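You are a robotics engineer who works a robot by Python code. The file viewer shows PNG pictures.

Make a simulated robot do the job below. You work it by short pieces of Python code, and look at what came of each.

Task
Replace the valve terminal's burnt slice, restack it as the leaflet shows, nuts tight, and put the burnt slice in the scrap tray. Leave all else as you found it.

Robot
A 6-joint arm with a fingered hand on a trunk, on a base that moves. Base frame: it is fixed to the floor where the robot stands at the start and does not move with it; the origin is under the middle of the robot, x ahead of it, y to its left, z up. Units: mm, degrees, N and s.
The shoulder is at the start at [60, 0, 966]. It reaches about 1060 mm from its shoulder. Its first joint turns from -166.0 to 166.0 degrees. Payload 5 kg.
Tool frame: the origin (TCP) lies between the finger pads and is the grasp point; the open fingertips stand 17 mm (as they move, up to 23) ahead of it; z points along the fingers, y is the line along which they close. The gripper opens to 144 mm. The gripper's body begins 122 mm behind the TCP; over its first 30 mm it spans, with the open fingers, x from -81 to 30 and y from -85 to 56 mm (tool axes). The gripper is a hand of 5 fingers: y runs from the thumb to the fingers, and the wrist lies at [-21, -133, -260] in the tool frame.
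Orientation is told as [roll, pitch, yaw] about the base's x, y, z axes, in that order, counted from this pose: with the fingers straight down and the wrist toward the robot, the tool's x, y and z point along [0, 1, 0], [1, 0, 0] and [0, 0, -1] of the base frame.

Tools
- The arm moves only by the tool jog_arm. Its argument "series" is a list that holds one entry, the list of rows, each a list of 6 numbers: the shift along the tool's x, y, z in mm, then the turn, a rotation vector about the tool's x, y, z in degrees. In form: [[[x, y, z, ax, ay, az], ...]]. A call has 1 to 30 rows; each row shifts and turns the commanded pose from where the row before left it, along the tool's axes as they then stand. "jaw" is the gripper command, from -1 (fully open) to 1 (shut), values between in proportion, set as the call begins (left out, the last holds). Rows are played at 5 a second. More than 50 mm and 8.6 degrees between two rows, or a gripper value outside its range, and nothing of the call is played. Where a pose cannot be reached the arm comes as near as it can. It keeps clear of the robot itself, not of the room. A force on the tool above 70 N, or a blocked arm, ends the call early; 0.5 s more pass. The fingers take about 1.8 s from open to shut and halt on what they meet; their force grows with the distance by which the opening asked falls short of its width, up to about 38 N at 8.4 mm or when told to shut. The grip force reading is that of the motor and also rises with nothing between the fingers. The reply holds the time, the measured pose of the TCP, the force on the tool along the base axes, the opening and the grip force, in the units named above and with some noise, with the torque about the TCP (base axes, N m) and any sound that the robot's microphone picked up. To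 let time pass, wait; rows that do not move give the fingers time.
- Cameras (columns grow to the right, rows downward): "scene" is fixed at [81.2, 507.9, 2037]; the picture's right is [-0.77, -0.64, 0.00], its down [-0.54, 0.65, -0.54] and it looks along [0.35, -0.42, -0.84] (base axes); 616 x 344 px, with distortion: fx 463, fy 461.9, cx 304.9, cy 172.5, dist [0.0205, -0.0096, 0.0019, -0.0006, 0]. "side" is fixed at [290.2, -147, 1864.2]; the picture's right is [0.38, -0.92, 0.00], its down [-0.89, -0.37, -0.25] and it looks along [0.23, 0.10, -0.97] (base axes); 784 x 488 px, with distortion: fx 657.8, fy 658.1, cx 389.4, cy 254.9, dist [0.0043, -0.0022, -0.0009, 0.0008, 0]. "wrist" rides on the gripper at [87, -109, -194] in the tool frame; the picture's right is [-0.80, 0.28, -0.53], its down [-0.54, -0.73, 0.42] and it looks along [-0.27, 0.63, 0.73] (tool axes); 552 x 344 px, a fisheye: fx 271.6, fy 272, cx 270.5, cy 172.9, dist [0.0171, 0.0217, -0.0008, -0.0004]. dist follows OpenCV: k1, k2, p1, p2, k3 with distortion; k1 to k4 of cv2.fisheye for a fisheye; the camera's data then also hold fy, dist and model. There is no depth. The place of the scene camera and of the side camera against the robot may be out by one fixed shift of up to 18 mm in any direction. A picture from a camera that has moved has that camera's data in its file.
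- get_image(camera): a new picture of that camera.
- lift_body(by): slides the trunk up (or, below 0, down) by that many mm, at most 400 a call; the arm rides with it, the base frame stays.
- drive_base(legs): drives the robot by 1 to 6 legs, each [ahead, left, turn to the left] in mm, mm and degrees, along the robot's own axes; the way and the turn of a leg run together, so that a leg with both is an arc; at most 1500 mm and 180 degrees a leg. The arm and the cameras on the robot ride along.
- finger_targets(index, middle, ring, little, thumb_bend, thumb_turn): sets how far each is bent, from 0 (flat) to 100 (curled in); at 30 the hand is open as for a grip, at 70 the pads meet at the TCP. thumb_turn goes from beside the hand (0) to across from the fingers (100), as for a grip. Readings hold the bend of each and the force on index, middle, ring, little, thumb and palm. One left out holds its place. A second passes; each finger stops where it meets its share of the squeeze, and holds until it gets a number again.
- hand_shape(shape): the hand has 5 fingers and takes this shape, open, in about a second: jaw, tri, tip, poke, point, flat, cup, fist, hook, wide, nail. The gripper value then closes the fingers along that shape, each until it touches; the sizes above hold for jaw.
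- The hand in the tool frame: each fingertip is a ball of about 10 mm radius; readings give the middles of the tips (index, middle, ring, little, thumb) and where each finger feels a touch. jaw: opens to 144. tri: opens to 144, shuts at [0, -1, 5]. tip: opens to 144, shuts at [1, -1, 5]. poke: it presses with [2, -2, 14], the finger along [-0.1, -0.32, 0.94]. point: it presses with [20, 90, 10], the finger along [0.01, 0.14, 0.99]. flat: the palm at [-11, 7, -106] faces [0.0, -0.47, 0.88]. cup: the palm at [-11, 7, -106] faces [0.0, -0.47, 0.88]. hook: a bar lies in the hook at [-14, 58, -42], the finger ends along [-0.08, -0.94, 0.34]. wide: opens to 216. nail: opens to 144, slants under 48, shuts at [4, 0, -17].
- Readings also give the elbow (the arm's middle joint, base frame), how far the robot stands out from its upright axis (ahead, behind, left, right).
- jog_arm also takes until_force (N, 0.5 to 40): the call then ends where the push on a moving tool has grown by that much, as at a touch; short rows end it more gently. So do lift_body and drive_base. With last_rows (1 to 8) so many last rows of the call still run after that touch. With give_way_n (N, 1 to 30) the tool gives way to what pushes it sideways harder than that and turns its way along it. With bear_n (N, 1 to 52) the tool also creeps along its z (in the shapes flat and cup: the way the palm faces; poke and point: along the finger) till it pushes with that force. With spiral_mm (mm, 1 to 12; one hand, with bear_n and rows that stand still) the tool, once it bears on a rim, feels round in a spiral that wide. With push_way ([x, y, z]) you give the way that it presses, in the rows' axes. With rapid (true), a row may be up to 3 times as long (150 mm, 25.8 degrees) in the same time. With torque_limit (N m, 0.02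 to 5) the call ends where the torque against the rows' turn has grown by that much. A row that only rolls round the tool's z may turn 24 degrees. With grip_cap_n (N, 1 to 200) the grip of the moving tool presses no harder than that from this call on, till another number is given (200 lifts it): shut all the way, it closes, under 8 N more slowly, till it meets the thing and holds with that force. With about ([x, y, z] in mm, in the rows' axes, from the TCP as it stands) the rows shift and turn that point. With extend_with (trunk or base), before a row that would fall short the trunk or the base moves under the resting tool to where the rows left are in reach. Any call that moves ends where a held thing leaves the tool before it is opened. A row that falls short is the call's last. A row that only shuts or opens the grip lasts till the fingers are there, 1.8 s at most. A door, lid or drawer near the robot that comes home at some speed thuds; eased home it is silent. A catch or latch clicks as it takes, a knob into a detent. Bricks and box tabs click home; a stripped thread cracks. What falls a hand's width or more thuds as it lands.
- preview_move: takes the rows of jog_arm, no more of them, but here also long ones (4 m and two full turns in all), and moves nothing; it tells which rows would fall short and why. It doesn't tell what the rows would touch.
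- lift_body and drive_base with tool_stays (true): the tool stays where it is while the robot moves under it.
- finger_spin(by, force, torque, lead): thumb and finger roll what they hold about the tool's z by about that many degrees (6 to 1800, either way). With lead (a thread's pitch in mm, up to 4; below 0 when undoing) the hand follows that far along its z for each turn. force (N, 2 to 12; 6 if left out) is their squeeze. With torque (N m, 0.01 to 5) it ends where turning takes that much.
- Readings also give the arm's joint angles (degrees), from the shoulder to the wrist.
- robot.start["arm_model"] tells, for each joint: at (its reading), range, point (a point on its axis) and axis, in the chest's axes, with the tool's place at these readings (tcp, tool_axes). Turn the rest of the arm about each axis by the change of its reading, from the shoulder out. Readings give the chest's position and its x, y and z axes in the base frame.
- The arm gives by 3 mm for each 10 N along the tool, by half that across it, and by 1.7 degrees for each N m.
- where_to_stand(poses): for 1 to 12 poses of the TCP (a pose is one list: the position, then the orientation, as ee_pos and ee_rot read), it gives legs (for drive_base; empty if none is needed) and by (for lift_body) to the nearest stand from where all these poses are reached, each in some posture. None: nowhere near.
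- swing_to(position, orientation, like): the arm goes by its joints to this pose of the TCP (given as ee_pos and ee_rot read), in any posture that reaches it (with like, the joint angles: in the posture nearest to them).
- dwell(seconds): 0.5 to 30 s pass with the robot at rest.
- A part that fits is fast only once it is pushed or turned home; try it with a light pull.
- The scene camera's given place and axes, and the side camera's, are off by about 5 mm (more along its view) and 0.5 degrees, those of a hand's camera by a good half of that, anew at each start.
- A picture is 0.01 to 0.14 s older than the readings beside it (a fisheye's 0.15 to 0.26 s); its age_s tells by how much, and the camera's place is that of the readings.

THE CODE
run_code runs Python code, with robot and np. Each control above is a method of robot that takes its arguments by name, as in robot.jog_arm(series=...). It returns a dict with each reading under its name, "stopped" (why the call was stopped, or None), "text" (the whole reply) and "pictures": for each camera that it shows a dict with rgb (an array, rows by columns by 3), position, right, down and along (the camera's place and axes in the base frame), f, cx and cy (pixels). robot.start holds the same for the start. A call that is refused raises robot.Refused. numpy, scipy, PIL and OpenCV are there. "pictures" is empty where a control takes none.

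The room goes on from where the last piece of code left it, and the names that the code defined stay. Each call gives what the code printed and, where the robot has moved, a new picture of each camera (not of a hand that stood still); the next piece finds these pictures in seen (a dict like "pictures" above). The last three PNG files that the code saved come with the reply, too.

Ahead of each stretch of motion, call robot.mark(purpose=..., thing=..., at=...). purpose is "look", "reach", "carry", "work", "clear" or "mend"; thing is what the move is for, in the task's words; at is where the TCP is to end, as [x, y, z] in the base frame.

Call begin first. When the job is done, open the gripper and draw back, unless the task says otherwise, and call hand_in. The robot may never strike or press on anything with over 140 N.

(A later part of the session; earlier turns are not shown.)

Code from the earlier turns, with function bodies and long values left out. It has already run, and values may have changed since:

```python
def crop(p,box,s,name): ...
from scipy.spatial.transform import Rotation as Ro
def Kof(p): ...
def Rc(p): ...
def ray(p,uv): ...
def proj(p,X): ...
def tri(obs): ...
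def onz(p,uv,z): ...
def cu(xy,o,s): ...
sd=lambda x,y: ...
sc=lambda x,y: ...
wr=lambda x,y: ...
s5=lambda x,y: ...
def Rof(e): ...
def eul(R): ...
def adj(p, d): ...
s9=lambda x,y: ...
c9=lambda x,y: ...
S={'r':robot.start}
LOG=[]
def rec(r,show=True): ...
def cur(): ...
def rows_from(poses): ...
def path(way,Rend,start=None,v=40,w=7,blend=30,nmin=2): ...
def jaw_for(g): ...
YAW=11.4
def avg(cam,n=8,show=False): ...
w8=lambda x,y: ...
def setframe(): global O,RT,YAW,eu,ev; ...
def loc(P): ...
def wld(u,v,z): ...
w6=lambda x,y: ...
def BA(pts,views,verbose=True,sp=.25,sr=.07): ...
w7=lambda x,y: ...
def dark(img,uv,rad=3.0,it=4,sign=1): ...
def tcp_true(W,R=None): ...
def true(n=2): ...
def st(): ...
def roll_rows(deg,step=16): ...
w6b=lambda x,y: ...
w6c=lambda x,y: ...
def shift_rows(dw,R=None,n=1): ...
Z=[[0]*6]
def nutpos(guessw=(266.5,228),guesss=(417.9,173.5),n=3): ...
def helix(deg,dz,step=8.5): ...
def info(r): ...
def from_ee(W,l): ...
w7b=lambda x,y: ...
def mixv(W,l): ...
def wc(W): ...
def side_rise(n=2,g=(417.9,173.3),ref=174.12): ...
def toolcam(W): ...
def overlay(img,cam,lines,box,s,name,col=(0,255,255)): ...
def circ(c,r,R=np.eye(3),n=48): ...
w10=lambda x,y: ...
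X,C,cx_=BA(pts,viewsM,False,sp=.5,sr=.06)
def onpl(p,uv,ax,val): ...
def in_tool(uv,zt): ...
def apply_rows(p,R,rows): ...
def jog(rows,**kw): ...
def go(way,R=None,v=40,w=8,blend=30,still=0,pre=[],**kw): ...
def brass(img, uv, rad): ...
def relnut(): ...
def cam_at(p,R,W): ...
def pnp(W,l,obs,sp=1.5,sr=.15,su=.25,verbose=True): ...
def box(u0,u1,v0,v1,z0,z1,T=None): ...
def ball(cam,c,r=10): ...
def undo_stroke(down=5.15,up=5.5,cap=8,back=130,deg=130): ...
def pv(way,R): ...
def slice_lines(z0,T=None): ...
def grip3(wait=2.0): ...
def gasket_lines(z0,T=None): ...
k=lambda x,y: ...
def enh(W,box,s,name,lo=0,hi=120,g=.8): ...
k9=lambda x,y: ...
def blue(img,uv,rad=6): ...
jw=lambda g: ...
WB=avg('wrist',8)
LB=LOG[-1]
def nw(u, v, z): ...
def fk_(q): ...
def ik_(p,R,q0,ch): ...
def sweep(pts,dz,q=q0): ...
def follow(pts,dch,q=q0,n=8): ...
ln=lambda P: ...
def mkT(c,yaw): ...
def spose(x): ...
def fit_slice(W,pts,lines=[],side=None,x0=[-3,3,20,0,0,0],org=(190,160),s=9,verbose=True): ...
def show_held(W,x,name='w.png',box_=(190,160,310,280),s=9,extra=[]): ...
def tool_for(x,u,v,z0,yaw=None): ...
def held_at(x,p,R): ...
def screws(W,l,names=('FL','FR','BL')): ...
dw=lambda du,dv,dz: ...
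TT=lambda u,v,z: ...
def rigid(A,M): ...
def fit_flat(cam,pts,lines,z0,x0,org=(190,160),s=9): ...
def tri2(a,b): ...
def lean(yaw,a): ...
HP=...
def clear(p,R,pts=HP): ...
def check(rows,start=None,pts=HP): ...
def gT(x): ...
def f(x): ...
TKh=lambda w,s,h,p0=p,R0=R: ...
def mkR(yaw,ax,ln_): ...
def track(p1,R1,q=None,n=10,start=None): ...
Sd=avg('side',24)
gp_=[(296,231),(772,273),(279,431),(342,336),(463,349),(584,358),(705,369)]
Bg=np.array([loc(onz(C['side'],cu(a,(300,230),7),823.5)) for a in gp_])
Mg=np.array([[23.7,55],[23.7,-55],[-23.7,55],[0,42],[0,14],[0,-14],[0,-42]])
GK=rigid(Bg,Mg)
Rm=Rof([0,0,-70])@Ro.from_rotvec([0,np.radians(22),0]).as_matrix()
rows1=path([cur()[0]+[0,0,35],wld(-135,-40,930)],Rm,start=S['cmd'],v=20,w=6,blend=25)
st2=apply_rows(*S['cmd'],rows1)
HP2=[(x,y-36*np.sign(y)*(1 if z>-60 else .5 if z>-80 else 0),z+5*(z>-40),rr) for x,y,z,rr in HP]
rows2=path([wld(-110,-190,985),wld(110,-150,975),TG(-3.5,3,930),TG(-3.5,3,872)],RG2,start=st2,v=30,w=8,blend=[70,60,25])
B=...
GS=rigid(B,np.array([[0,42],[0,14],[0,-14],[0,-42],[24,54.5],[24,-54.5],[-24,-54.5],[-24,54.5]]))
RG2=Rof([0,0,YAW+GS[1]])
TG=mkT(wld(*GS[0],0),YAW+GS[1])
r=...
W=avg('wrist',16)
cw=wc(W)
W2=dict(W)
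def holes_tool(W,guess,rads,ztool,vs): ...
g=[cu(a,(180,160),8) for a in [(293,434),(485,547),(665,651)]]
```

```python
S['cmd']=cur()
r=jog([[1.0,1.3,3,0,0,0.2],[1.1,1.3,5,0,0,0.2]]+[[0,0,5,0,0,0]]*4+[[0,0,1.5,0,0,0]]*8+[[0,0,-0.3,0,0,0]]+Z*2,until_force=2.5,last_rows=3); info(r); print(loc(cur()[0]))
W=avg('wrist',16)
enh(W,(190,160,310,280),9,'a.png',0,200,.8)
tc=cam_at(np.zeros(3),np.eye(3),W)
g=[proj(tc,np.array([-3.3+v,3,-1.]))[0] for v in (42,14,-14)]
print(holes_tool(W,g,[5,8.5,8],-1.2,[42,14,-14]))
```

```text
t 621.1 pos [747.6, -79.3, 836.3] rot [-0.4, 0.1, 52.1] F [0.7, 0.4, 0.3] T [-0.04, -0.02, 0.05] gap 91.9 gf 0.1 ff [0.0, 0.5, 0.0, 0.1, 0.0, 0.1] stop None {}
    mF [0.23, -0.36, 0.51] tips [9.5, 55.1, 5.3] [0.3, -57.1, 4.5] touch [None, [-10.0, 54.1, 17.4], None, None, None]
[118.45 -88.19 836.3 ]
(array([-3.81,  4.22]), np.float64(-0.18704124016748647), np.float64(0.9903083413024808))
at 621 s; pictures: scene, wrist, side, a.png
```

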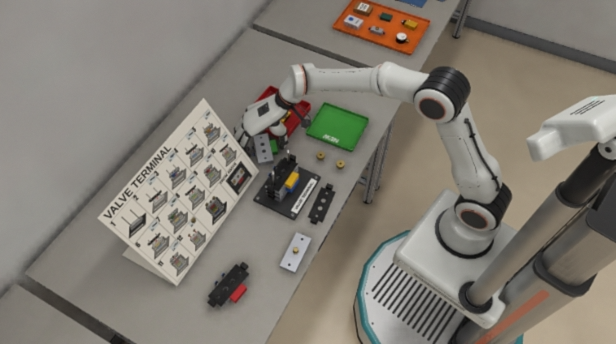

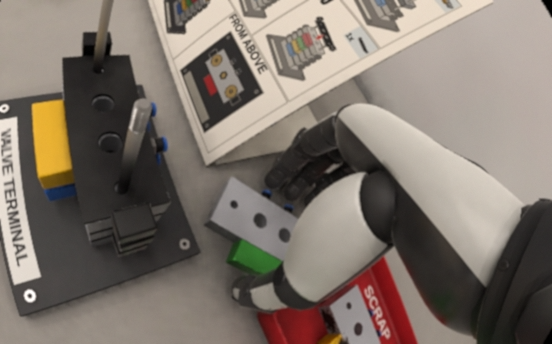

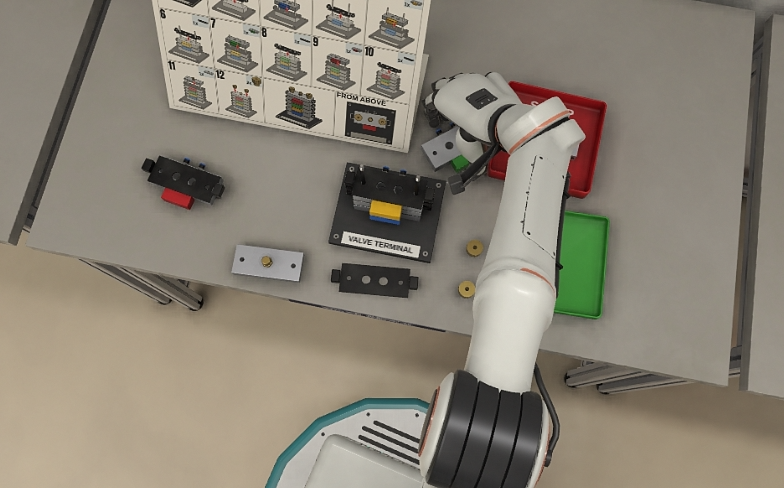

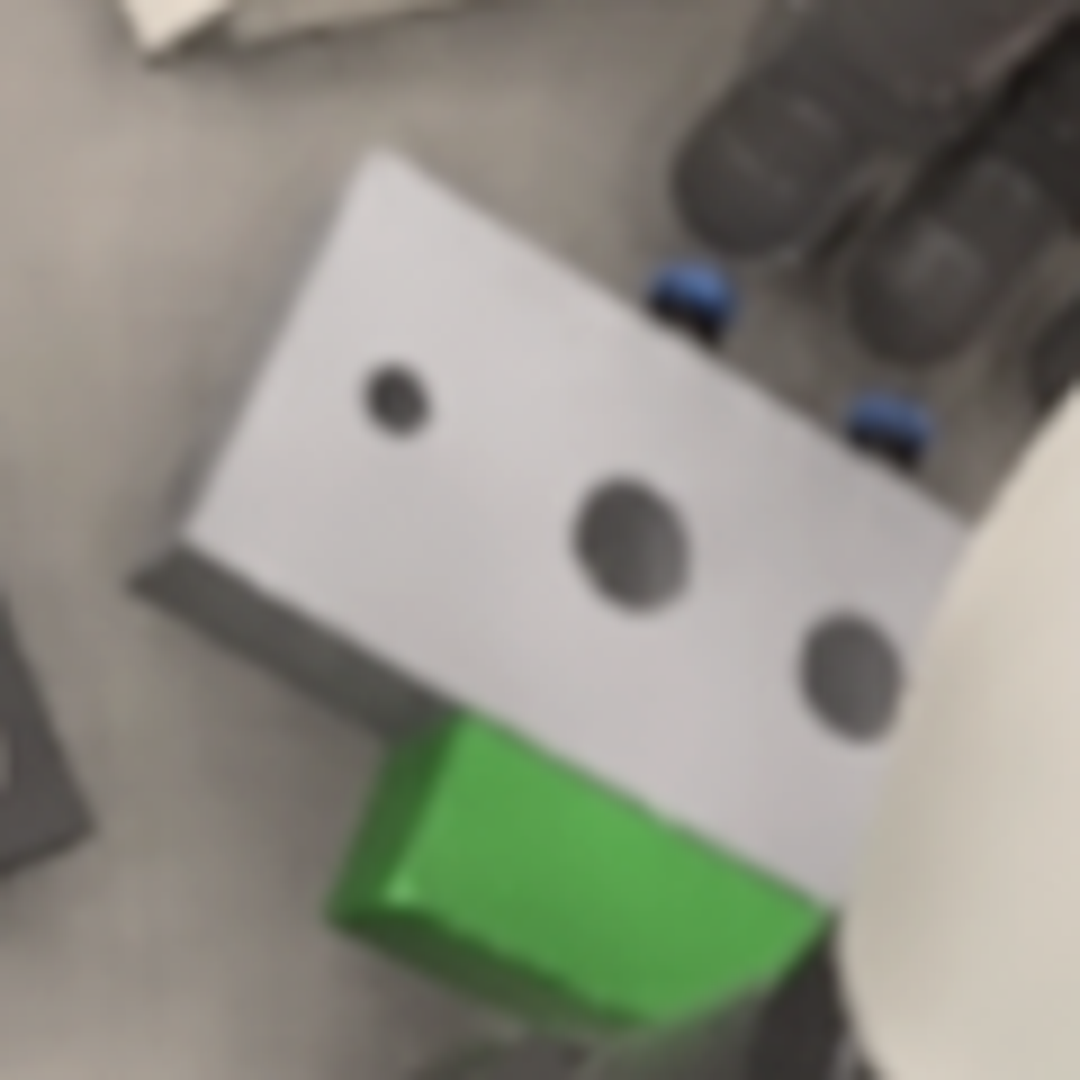

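```python
r=jog([[-0.2,0.3,-0.5,0,0,0]]+Z*6,jaw=jw(70),grip_cap_n=12); info(r); print(r['fingertips'])
W1=avg('wrist',16)
enh(W1,(190,160,310,280),9,'a.png',0,200,.8)
print(holes_tool(W1,g,[5,8.5,8],-1.2,[42,14,-14]))
```

```text
t 623.2 pos [748.3, -79.6, 837.6] rot [-0.4, 0.3, 51.6] F [-0.1, 0.1, 0.6] T [0.03, 0.01, -0.02] gap 72.9 gf 11.8 ff [6.4, 4.6, 0.0, 0.0, 11.6, 0.1] stop None {}
    mF [0.03, 0.03, 0.03] tips [9.8, 47.1, 6.5] [-0.6, -49.4, 4.4] touch [[9.2, 39.1, 6.0], [-15.7, 38.3, 6.1], None, None, [0.2, -41.9, 4.6]]
[[9.8, 47.1, 6.5], [-15.6, 47.0, 6.0], [-39.1, 41.2, 0.1], [-61.2, 43.9, -16.9], [-0.6, -49.4, 4.4]]
(array([-2.95,  3.27]), np.float64(-0.5358580938529073), np.float64(0.9894083229799029))
at 623 s; pictures: scene, wrist, side, a.png
```

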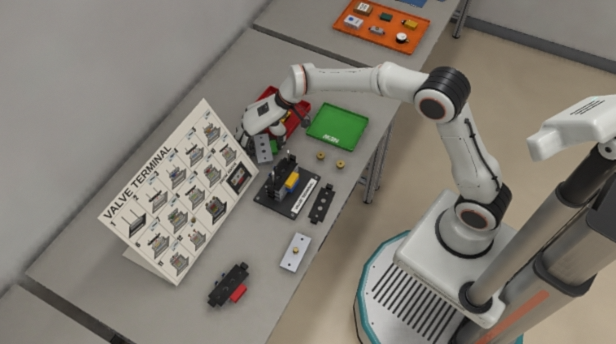

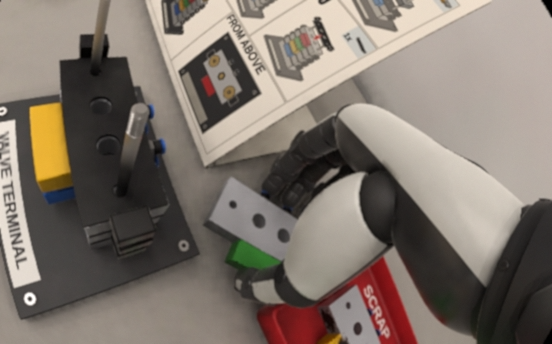

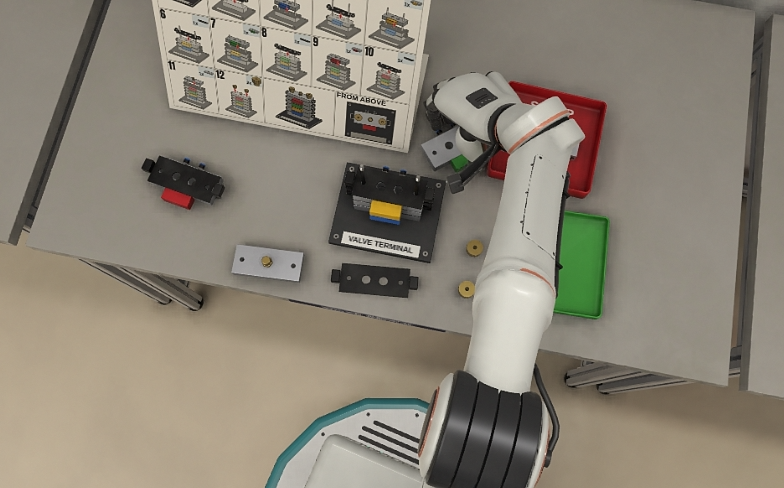

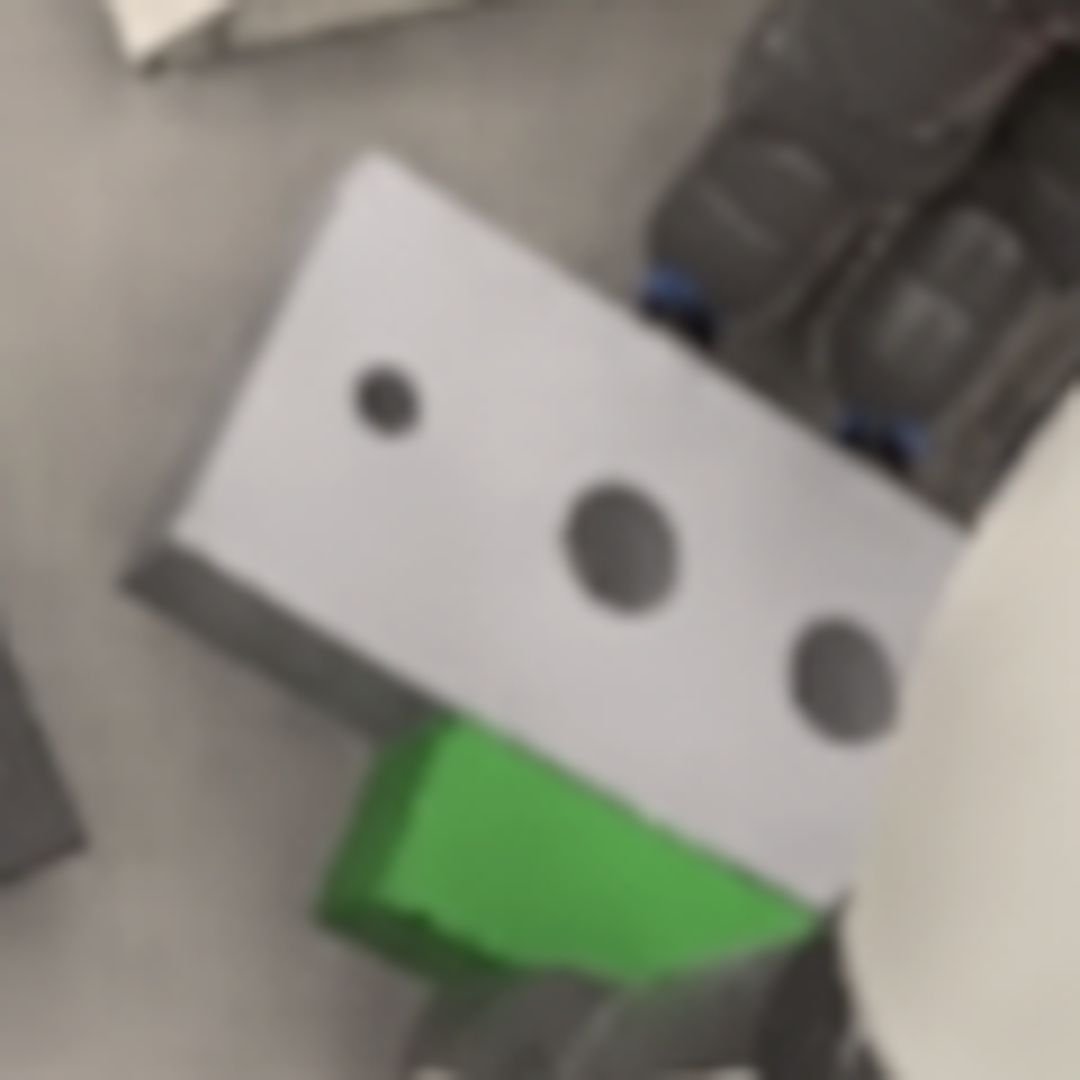

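```python
S['cmd']=cur()
r=jog(shift_rows([0,0,12],n=4)+Z*3); info(r)
W2_=avg('wrist',12); print(holes_tool(W2_,g,[5,8.5,8],-0.6,[42,14,-14]))
r=rec(robot.dwell(seconds=2.5)); info(r); print(r['fingertips'])
W3_=avg('wrist',12); print(holes_tool(W3_,g,[5,8.5,8],-0.6,[42,14,-14]))
for Wx in (W1,W2_,W3_): print([np.round(dark(Wx['rgb'],a,rad=rr,it=6),2).tolist() for a,rr in zip(g,[5,8.5,8])])
enh(W3_,(190,160,310,280),9,'a.png',0,200,.8)
```

```text
t 624.7 pos [748.8, -77.5, 851.9] rot [-0.4, 0.3, 51.6] F [0.0, -0.8, -1.5] T [0.01, 0.0, 0.01] gap 72.9 gf 11.7 ff [6.3, 4.8, 0.0, 0.0, 11.1, 0.0] stop None {}
    mF [0.04, -0.02, -1.14] tips [9.8, 47.1, 6.5] [-0.6, -49.4, 4.4] touch [[9.1, 39.0, 6.0], [-15.6, 38.5, 6.2], None, None, [0.3, -41.0, 3.8]]
(array([-3.13,  3.54]), np.float64(-0.4986179587965484), np.float64(0.9914235315738443))
t 627.2 pos [748.8, -77.5, 851.8] rot [-0.4, 0.3, 51.6] F [-1.4, -0.9, -2.4] T [-0.04, 0.03, 0.01] gap 72.9 gf 11.8 ff [6.4, 5.1, 0.1, 0.0, 11.2, 0.0] stop None {}
    mF [-0.02, 0.05, -1.48] tips [7.8, 46.7, 5.9] [-0.6, -49.4, 4.4] touch [[8.4, 39.1, 6.5], [-16.9, 39.2, 6.3], None, None, [-1.4, -41.2, 3.2]]
[[7.8, 46.7, 5.9], [-15.6, 47.0, 6.0], [-39.1, 41.2, 0.1], [-61.2, 43.9, -16.9], [-0.6, -49.4, 4.4]]
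(array([-3.82,  3.64]), np.float64(-0.3446263990354631), np.float64(0.9900576592320242))
[[232.47, 204.17], [258.38, 220.3], [282.91, 235.08]]
[[232.4, 204.23], [258.21, 220.36], [282.82, 235.08]]
[[233.07, 204.66], [258.96, 220.74], [283.38, 235.26]]
at 627 s; pictures: scene, wrist, side, a.png
```

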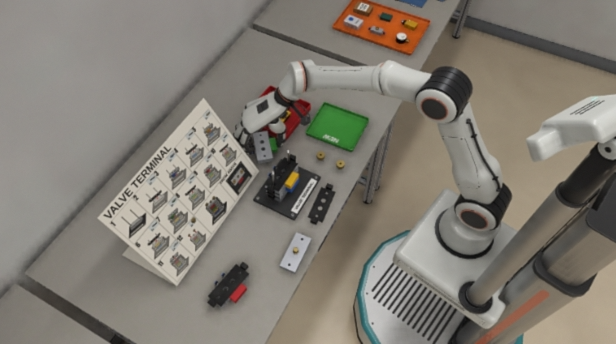

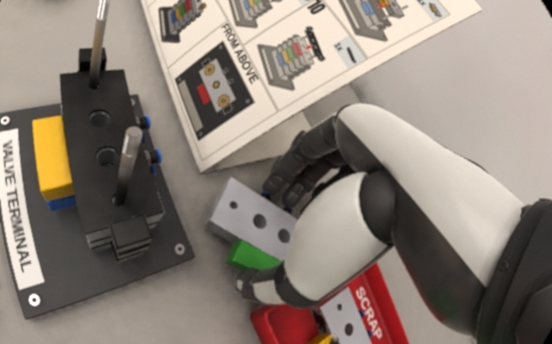

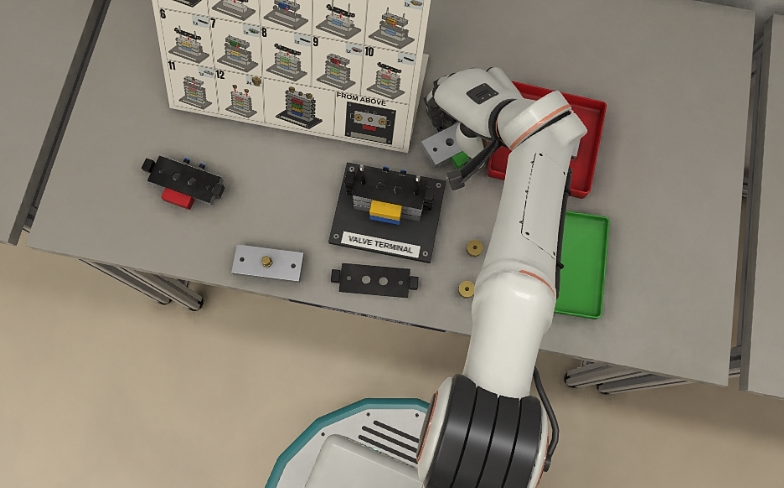

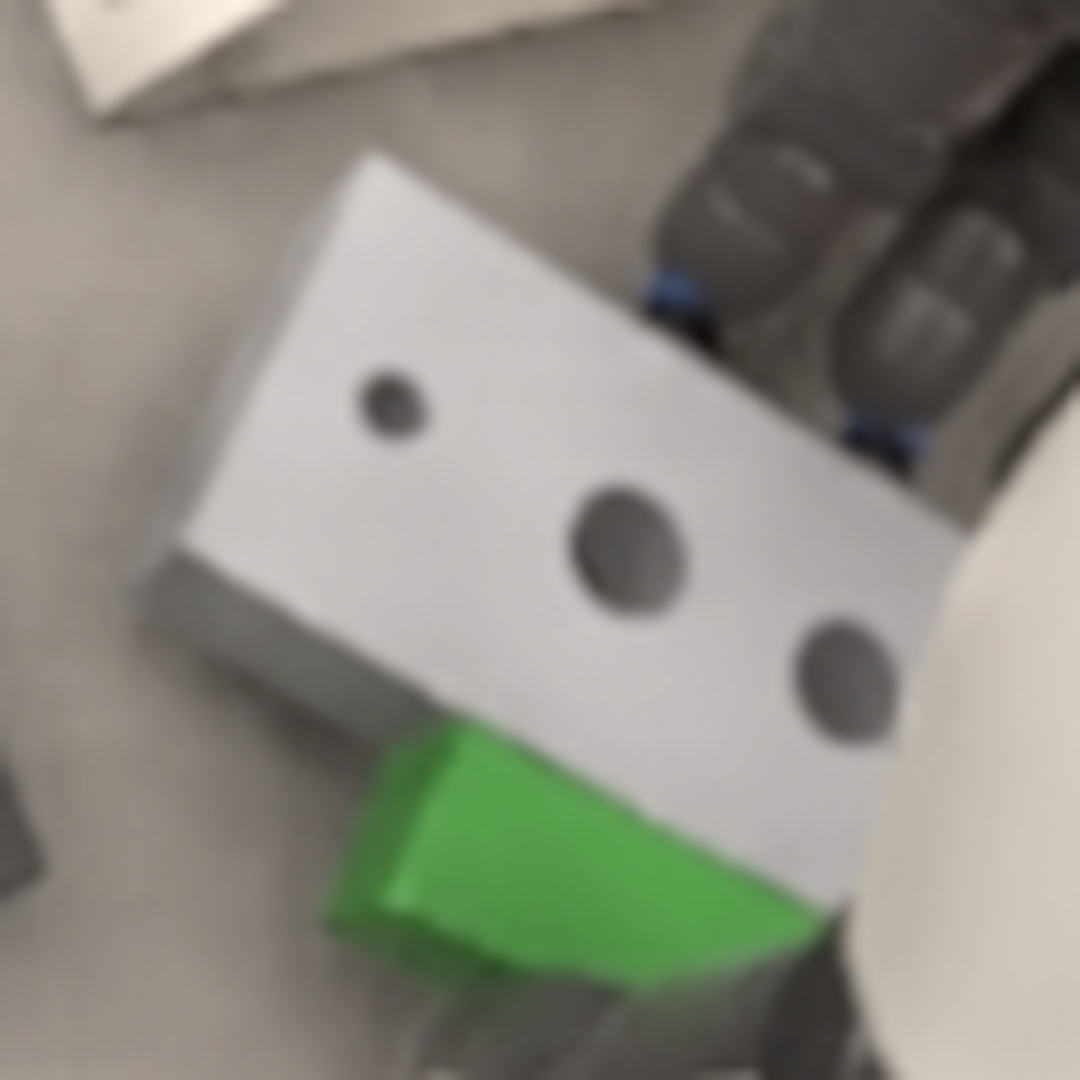

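```python
r=rec(robot.dwell(seconds=2.0)); info(r); print(r['fingertips'])
W4_=avg('wrist',12); print(holes_tool(W4_,g,[5,8.5,8],-0.6,[42,14,-14]))
for Wx in (W3_,W4_): print([np.round(dark(Wx['rgb'],a,rad=rr,it=6),2).tolist() for a,rr in zip(g,[5,8.5,8])])
enh(W4_,(190,160,310,280),9,'a.png',0,200,.8)
```

```text
t 629.2 pos [748.8, -77.5, 851.8] rot [-0.4, 0.3, 51.6] F [-0.6, -0.6, -1.0] T [-0.05, -0.03, 0.0] gap 73.1 gf 11.2 ff [6.2, 4.7, 0.0, 0.0, 11.0, 0.0] stop None {}
    mF [0.11, 0.0, -1.38] tips [7.8, 46.7, 5.9] [-0.6, -49.4, 4.4] touch [[8.0, 41.4, 5.4], [-16.0, 39.4, 6.5], None, None, [-0.6, -40.9, 4.1]]
[[7.8, 46.7, 5.9], [-15.6, 47.0, 6.0], [-39.1, 41.2, 0.1], [-61.2, 43.9, -16.9], [-0.6, -49.4, 4.4]]
(array([-3.4 ,  3.71]), np.float64(-1.0425743458388221), np.float64(0.9905458547101768))
[[233.07, 204.66], [258.96, 220.74], [283.38, 235.26]]
[[232.89, 203.87], [258.65, 220.28], [283.0, 235.14]]
at 629 s; pictures: scene, wrist, side, a.png
```

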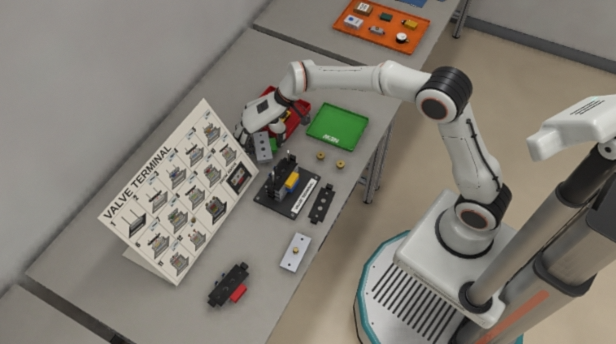

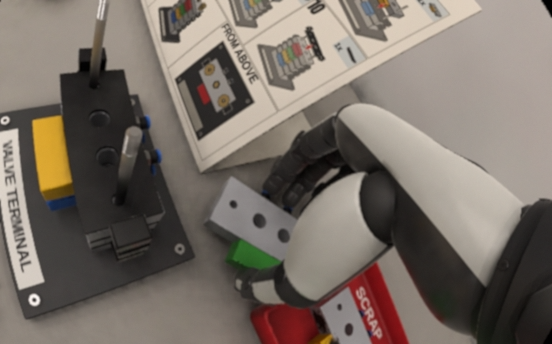

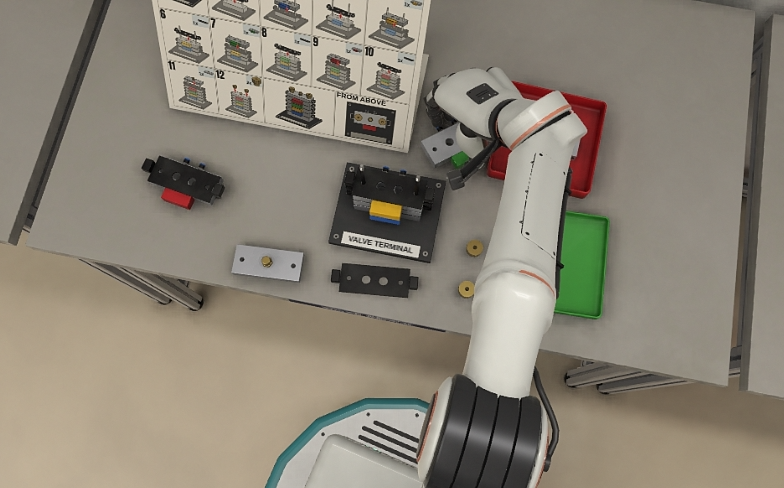

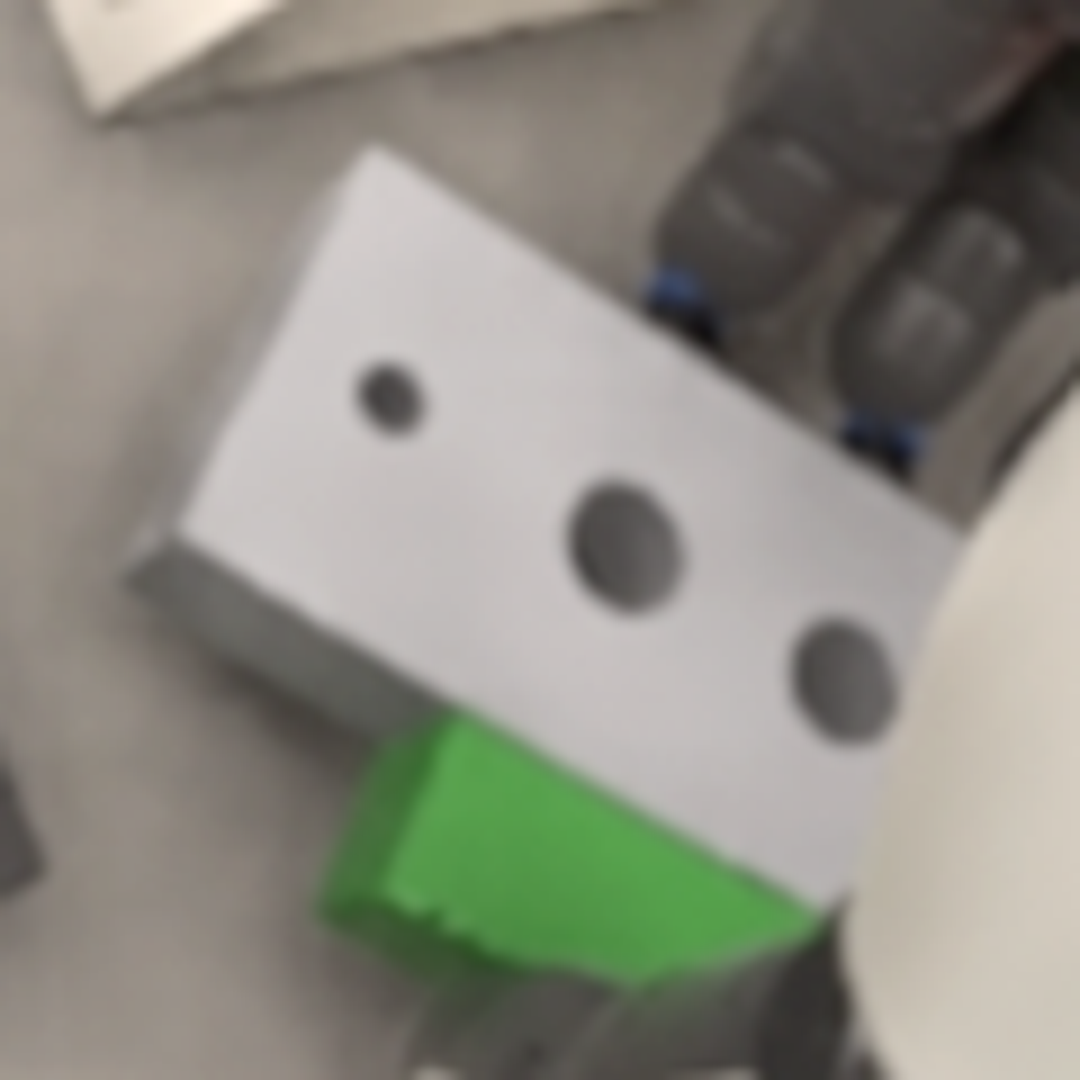

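```python
xGr=np.array([-3.4,3.7,18.5,0,0,0.6])
pt,Rt=tool_for(xGr,0,0,973); S['cmd']=cur()
pre_=shift_rows([0,0,6],n=3)
way=[wld(112,-100,930),wld(85,-90,1006),pt+[0,0,14],pt]
HP3=[(x,y-44*np.sign(y)*(1 if z>-60 else .5 if z>-80 else 0),z+5*(z>-40),rr) for x,y,z,rr in HP]+[(-3.4+a,3.7+b,18.5,0) for a in(-55,-42,-20,0,20,42,55) for b in (-24,0,24)]
st_=apply_rows(*S['cmd'],pre_); rows=path(way,Rt,start=st_,v=18,w=5,blend=[40,40,12]); check(rows[:-2],st_,HP3); print(len(rows))
robot.mark(purpose='carry',thing='green slice onto the rods',at=list(map(float,pt)))
r=jog(pre_+rows+Z*3,grip_cap_n=9); info(r); print(r['fingertips'])
W=avg('wrist',16); L=dict(LOG[-1])
if not r['stopped']:
    ob=screws(W,L); pp=pnp(W,L,ob); h=holes_tool(W,g,[5,8.5,8],-0.5,[42,14,-14]); print(h)
    xGr=np.array([h[0][0],h[0][1],18.5,0,0,-h[1]]); print(held_at(xGr,*pp)); print(held_at(xGr,*cur()))
enh(W,(190,160,310,280),9,'a.png',0,200,.8)
```

```text
{'leaflet': (17.7, (51.6, 27.7, 18.5), 0), 'rods': (17.7, (38.6, 3.7, 18.5), 16), 'stack': (43.0, (51.6, -20.3, 18.5), 5), 'fit': (53.9, (51.6, -20.3, 18.5), 0), 'table': (22.7, (51.6, 27.7, 18.5), 0)}
19
t 634.3 pos [608.7, -15.5, 990.9] rot [-0.2, 0.1, 12.4] F [-0.2, -0.1, -1.6] T [0.04, 0.03, -0.01] gap 73.5 gf 8.4 ff [4.5, 3.9, 0.0, 0.0, 8.4, 0.0] stop None {}
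    mF [0.17, 0.09, -1.46] tips [7.8, 46.7, 5.9] [-0.6, -49.4, 4.4] touch [[8.9, 38.9, 5.9], [-15.9, 39.8, 6.7], None, None, [-0.3, -41.1, 3.8]]
[[7.8, 46.7, 5.9], [-15.6, 47.0, 6.0], [-39.1, 41.2, 0.1], [-61.2, 43.9, -16.9], [-0.6, -49.4, 4.4]]
pnp corr [-0.66 -0.23 -0.11  0.03 -0.01  0.04] res [-0.01  0.21 -0.09 -0.09  0.09 -0.12]
(array([-3.97,  3.53]), np.float64(-0.8621990682511189), np.float64(0.9942490657163274))
(array([ -2.24,  -2.29, 972.3 ]), array([-0.18,  0.08,  0.19]), [array([ -2.38,  39.71, 972.17]), array([ -2.1 , -44.29, 972.43])])
(array([ -1.56,  -2.2 , 972.41]), array([-0.2 ,  0.1 ,  0.16]), [array([ -1.67,  39.8 , 972.26]), array([ -1.44, -44.2 , 972.56])])
at 634 s; pictures: scene, wrist, side, a.png
```

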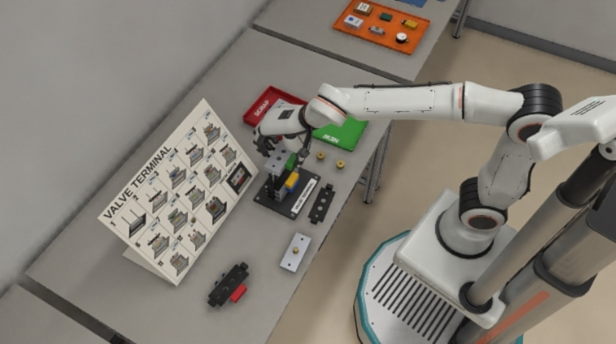

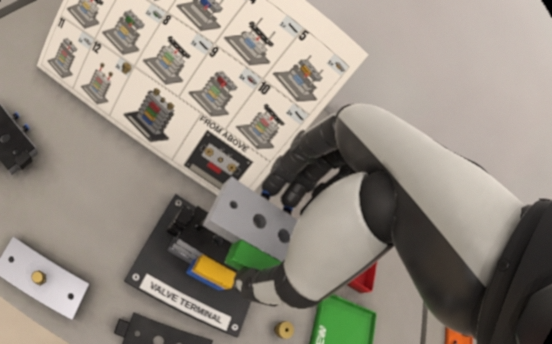

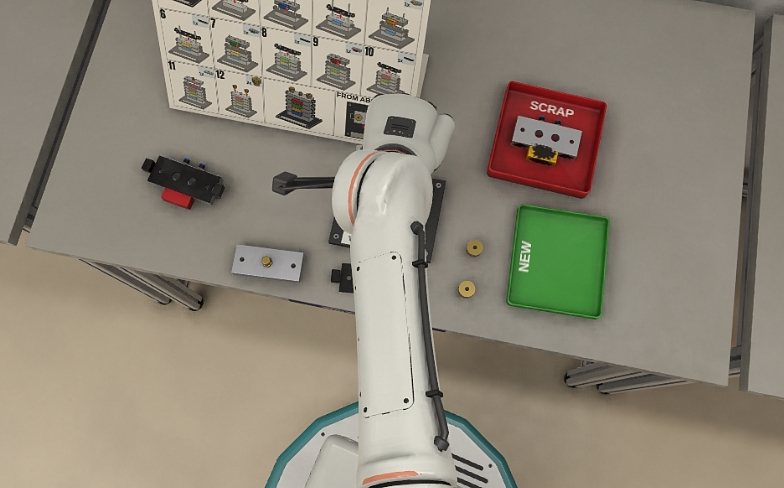

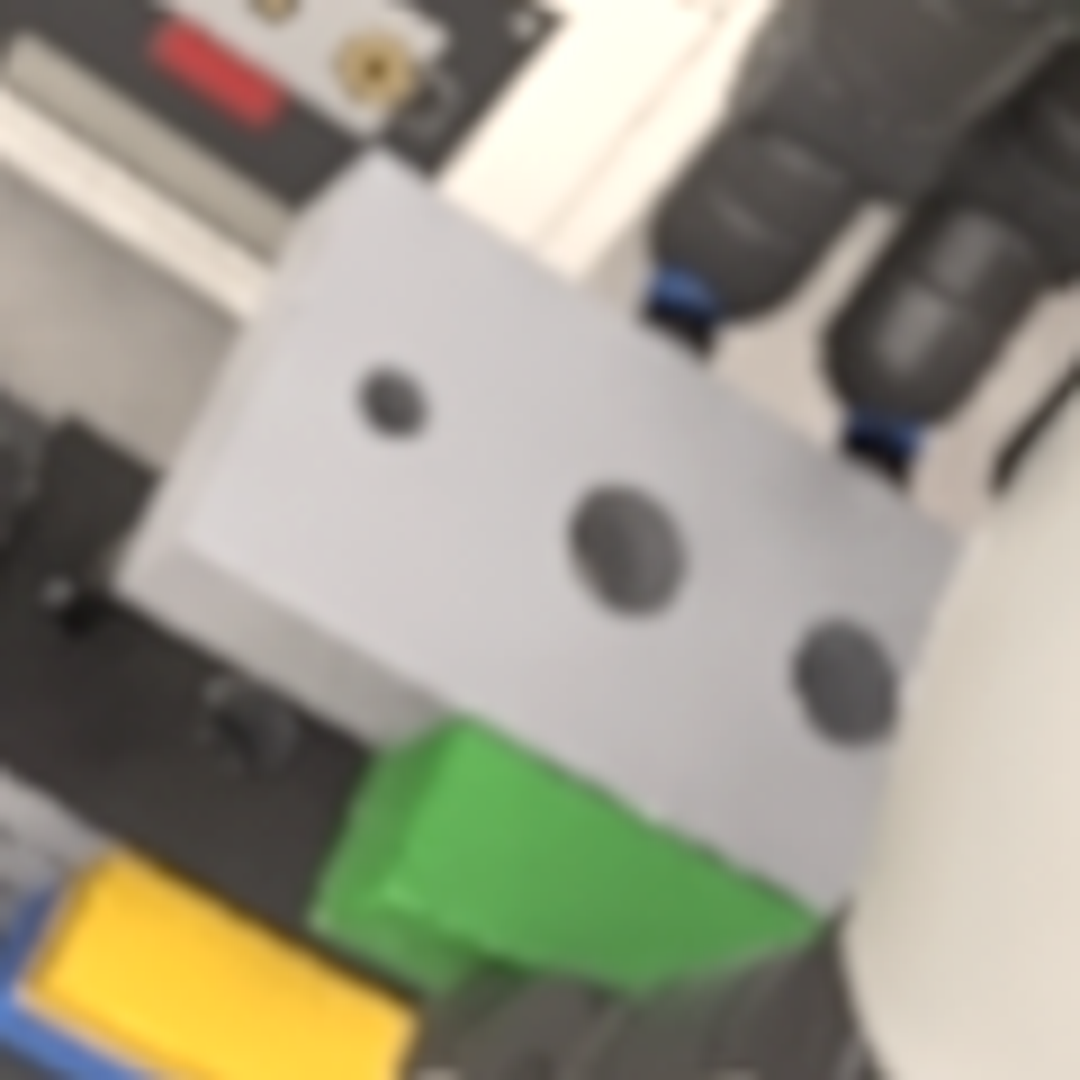

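```python
gB=[cu(a,(190,160),9) for a in [(366,402),(598,545),(818,674)]]
hB=holes_tool(WB,gB,[5,8.5,8],1.4,[42,14,-14]); ppB=pnp(WB,LB,screws(WB,LB)); refB=held_at(np.array([*hB[0],20.4,0,0,-hB[1]]),*ppB); print(hB,refB)
now=held_at(xGr,*pp); tgt=0.5*refB[0][:2]; d=tgt-now[0][:2]; print(d)
S['cmd']=cur()
rows=shift_rows(dw(d[0],d[1],-1.5))+Z+shift_rows(dw(0,0,-14),n=7)+Z*2
rows[1]=[0,0,0,0,0,float(now[1][2])]
r=jog(rows,until_force=3); info(r)
W=avg('wrist',12); L=dict(LOG[-1]); ob=screws(W,L); pp=pnp(W,L,ob); h=holes_tool(W,g,[5,8.5,8],-0.5,[42,14,-14]); print(h); print(held_at(np.array([h[0][0],h[0][1],18.5,0,0,-h[1]]),*pp))
```

```text
pnp corr [-1.03 -0.89 -0.38  0.01  0.   -0.12] res [-0.08  0.06 -0.14  0.01  0.23 -0.01]
(array([-1.91,  3.59]), np.float64(-0.4116688499832738), np.float64(0.9896179362312901)) (array([ -0.46,   0.36, 977.42]), array([-0.29,  0.1 , -0.31]), [array([ -0.24,  42.36, 977.21]), array([ -0.69, -41.63, 977.63])])
[2.01 2.47]
t 636.7 pos [611.0, -13.1, 975.5] rot [0.1, -0.3, 12.1] F [0.0, -0.4, -1.5] T [-0.01, -0.01, 0.0] gap 73.5 gf 8.9 ff [4.6, 3.9, 0.0, 0.1, 8.5, 0.0] stop None {}
    mF [0.19, 0.08, -1.65] tips [7.8, 46.7, 5.9] [-0.6, -49.4, 4.4] touch [[9.0, 38.9, 6.4], [-15.8, 39.3, 6.2], None, None, [0.4, -41.4, 4.0]]
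pnp corr [-1.62  0.14  0.06  0.06 -0.01 -0.08] res [-0.16  0.2  -0.15 -0.06  0.29 -0.11]
(array([-3.85,  3.54]), np.float64(-1.0047642846330431), np.float64(0.9929114937441722))
(array([ -0.27,   0.37, 957.07]), array([ 0.17, -0.32, -0.37]), [array([ -0.  ,  42.37, 957.19]), array([ -0.54, -41.63, 956.94])])
at 637 s; pictures: scene, wrist, side
```

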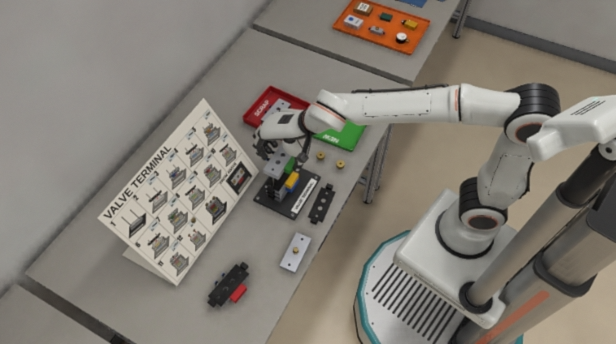

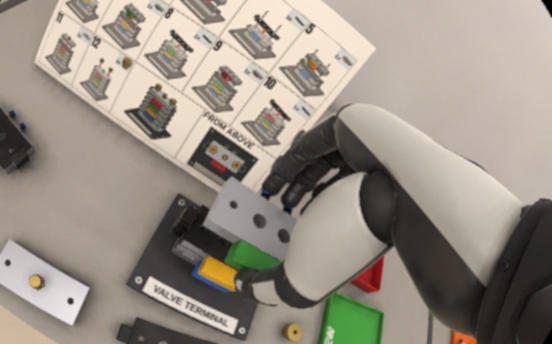

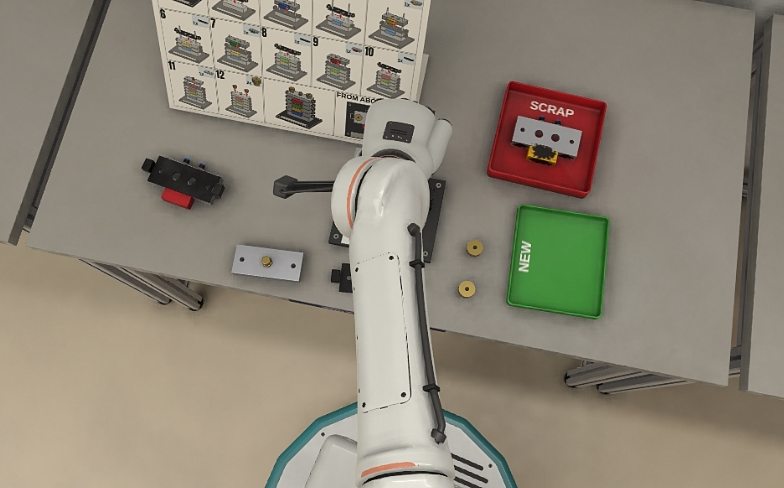

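```python
robot.mark(purpose='carry',thing='green slice onto the rods',at=list(map(float,tool_for(xGr,0,0,897)[0])))
r=jog(shift_rows(dw(0.2,-0.2,-55),n=11)+shift_rows(dw(0,0,-10),n=5),until_force=5); info(r)
W=avg('wrist',12); L=dict(LOG[-1]); ob=screws(W,L,('FL','BL')); pp=pnp(W,L,ob); print(held_at(xGr,*pp))
enh(W,(170,140,310,290),7,'a.png',0,200,.8)
```

```text
t 640.4 pos [609.6, -11.9, 916.2] rot [0.1, -0.3, 12.0] F [-1.2, -0.3, 0.2] T [0.02, 0.06, 0.0] gap 74.1 gf 8.9 ff [4.3, 4.2, 0.0, 0.0, 8.7, 0.0] stop stopped in row 16: the force on the tool changed by as much as was asked; the commanded pose now lies on the row's line, as far along as the tool got {}
    mF None tips [9.6, 46.3, 6.3] [0.2, -49.7, 5.3] touch [[9.9, 39.8, 5.9], [-14.9, 38.6, 6.8], None, None, [0.0, -41.5, 5.1]]
pnp corr [ 0.32 -0.32 -0.56 -0.01  0.01  0.06] res [ 0.1  -0.   -0.11  0.  ]
(array([  0.39,   0.85, 897.15]), array([ 0.09, -0.29, -0.19]), [array([  0.52,  42.85, 897.22]), array([  0.25, -41.15, 897.08])])
at 640 s; pictures: scene, wrist, side, a.png
```

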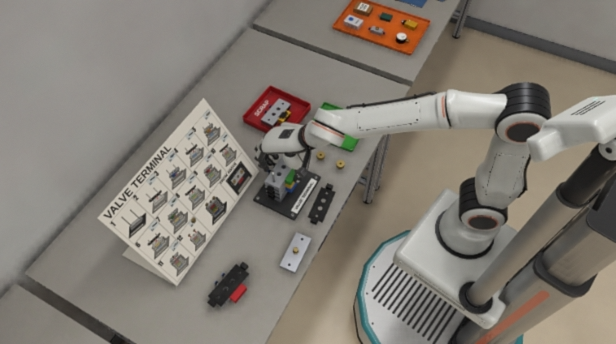

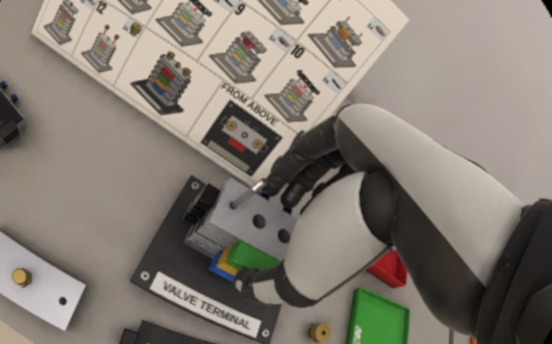

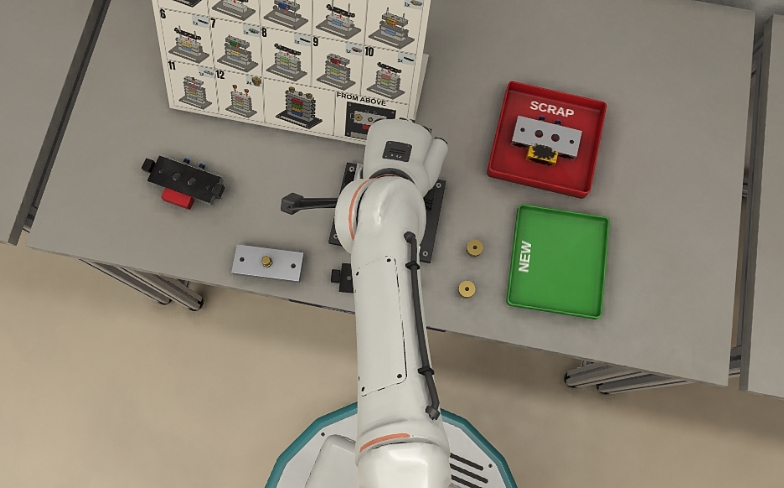

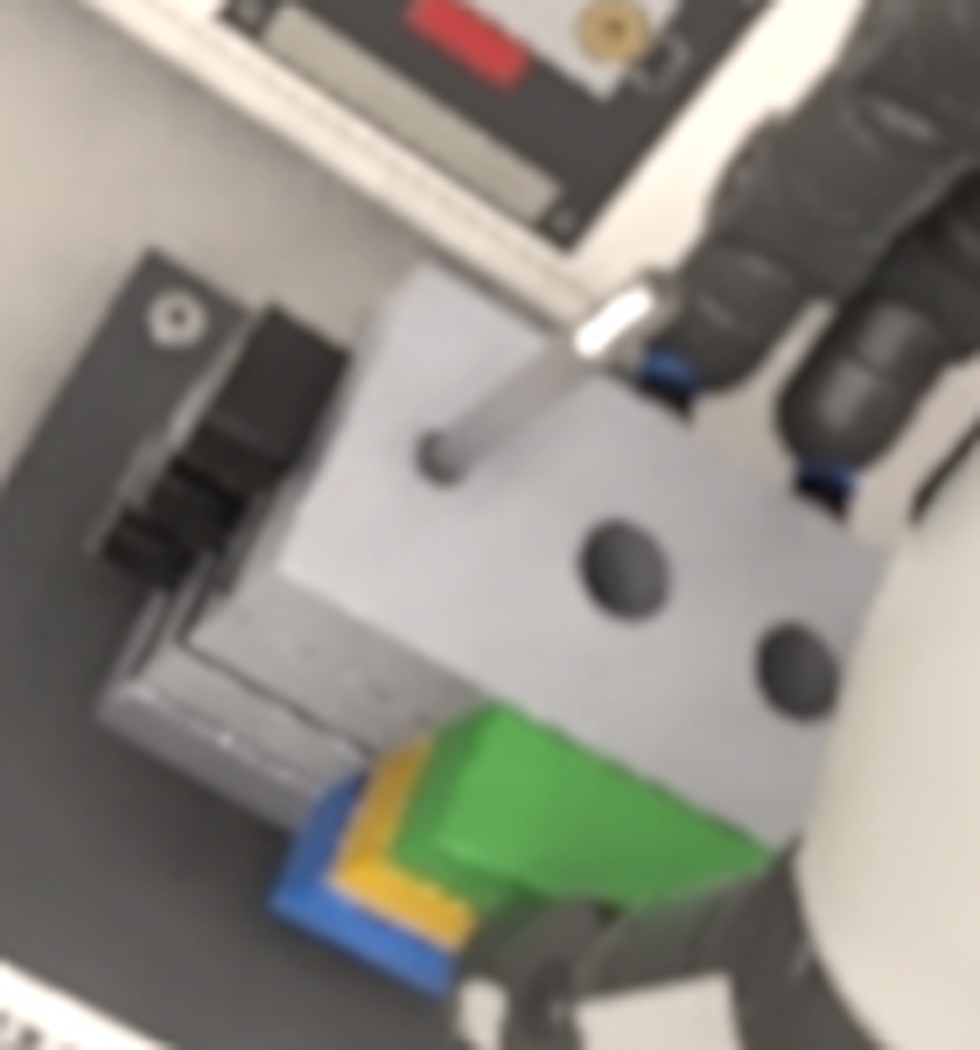

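```python
print('table by ring touch',(np.array([489.2,-45.7,851.9])+Rof([42.2,-4.7,-85.6])@[-45.3,77.5,10.9])[2])
robot.mark(purpose='clear',thing='green slice',at=list(map(float,wld(-4,3,990))))
r=jog(Z*3,jaw=jw(152)); info(r); S['cmd']=cur()
RK=Rof([0,0,YAW+GK[1]-93.2]); gk=wld(*GK[0],0); pgk=gk-RK@[4.5,0,0]
way=[[*cur()[0][:2],1000],[pgk[0],pgk[1],1000],[pgk[0],pgk[1],868]]
# turn only once above the rods
rows1=path([[*cur()[0][:2],992]],cur()[1],start=S['cmd'],v=24)[:-2]
st_=apply_rows(*S['cmd'],rows1); rows2=path([wld(-25,3,1003),[pgk[0],pgk[1],995],[pgk[0],pgk[1],868]],RK,start=st_,v=22,w=7,blend=[20,40])
check(rows1+rows2); print(len(rows1),len(rows2),loc(st_[0])); print(robot.preview_move(series=[rows1+rows2])['text'][:100])
W=avg('wrist',8); enh(W,(170,140,310,290),7,'a.png',0,200,.8)
```

```text
table by ring touch 819.875994715173
t 642.6 pos [609.9, -12.1, 916.3] rot [0.1, -0.3, 12.0] F [0.5, 0.2, -0.7] T [0.02, 0.0, -0.03] gap 148.4 gf 0.1 ff [0.0, 0.1, 0.0, 0.0, 0.0, 0.0] stop None {}
    mF [-0.17, 0.26, 0.24] tips [8.3, 79.5, 5.0] [-0.2, -87.0, 1.2] touch None
{'leaflet': (42.4, (-16, 90, 2), 0), 'rods': (19.9, (9, 90, 0), 10), 'stack': (39.6, (0, -91, -2), 0), 'fit': (47.4, (-16, 90, 2), 0), 'table': (35.0, (-16, 90, 2), 20)}
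5 16 [ -3.28   4.87 976.86]
every row is in reach
fingertips at the last pose, as now bent (base frame): [[506.0, -122.0, 862.0]
at 643 s; pictures: scene, wrist, side, a.png
```

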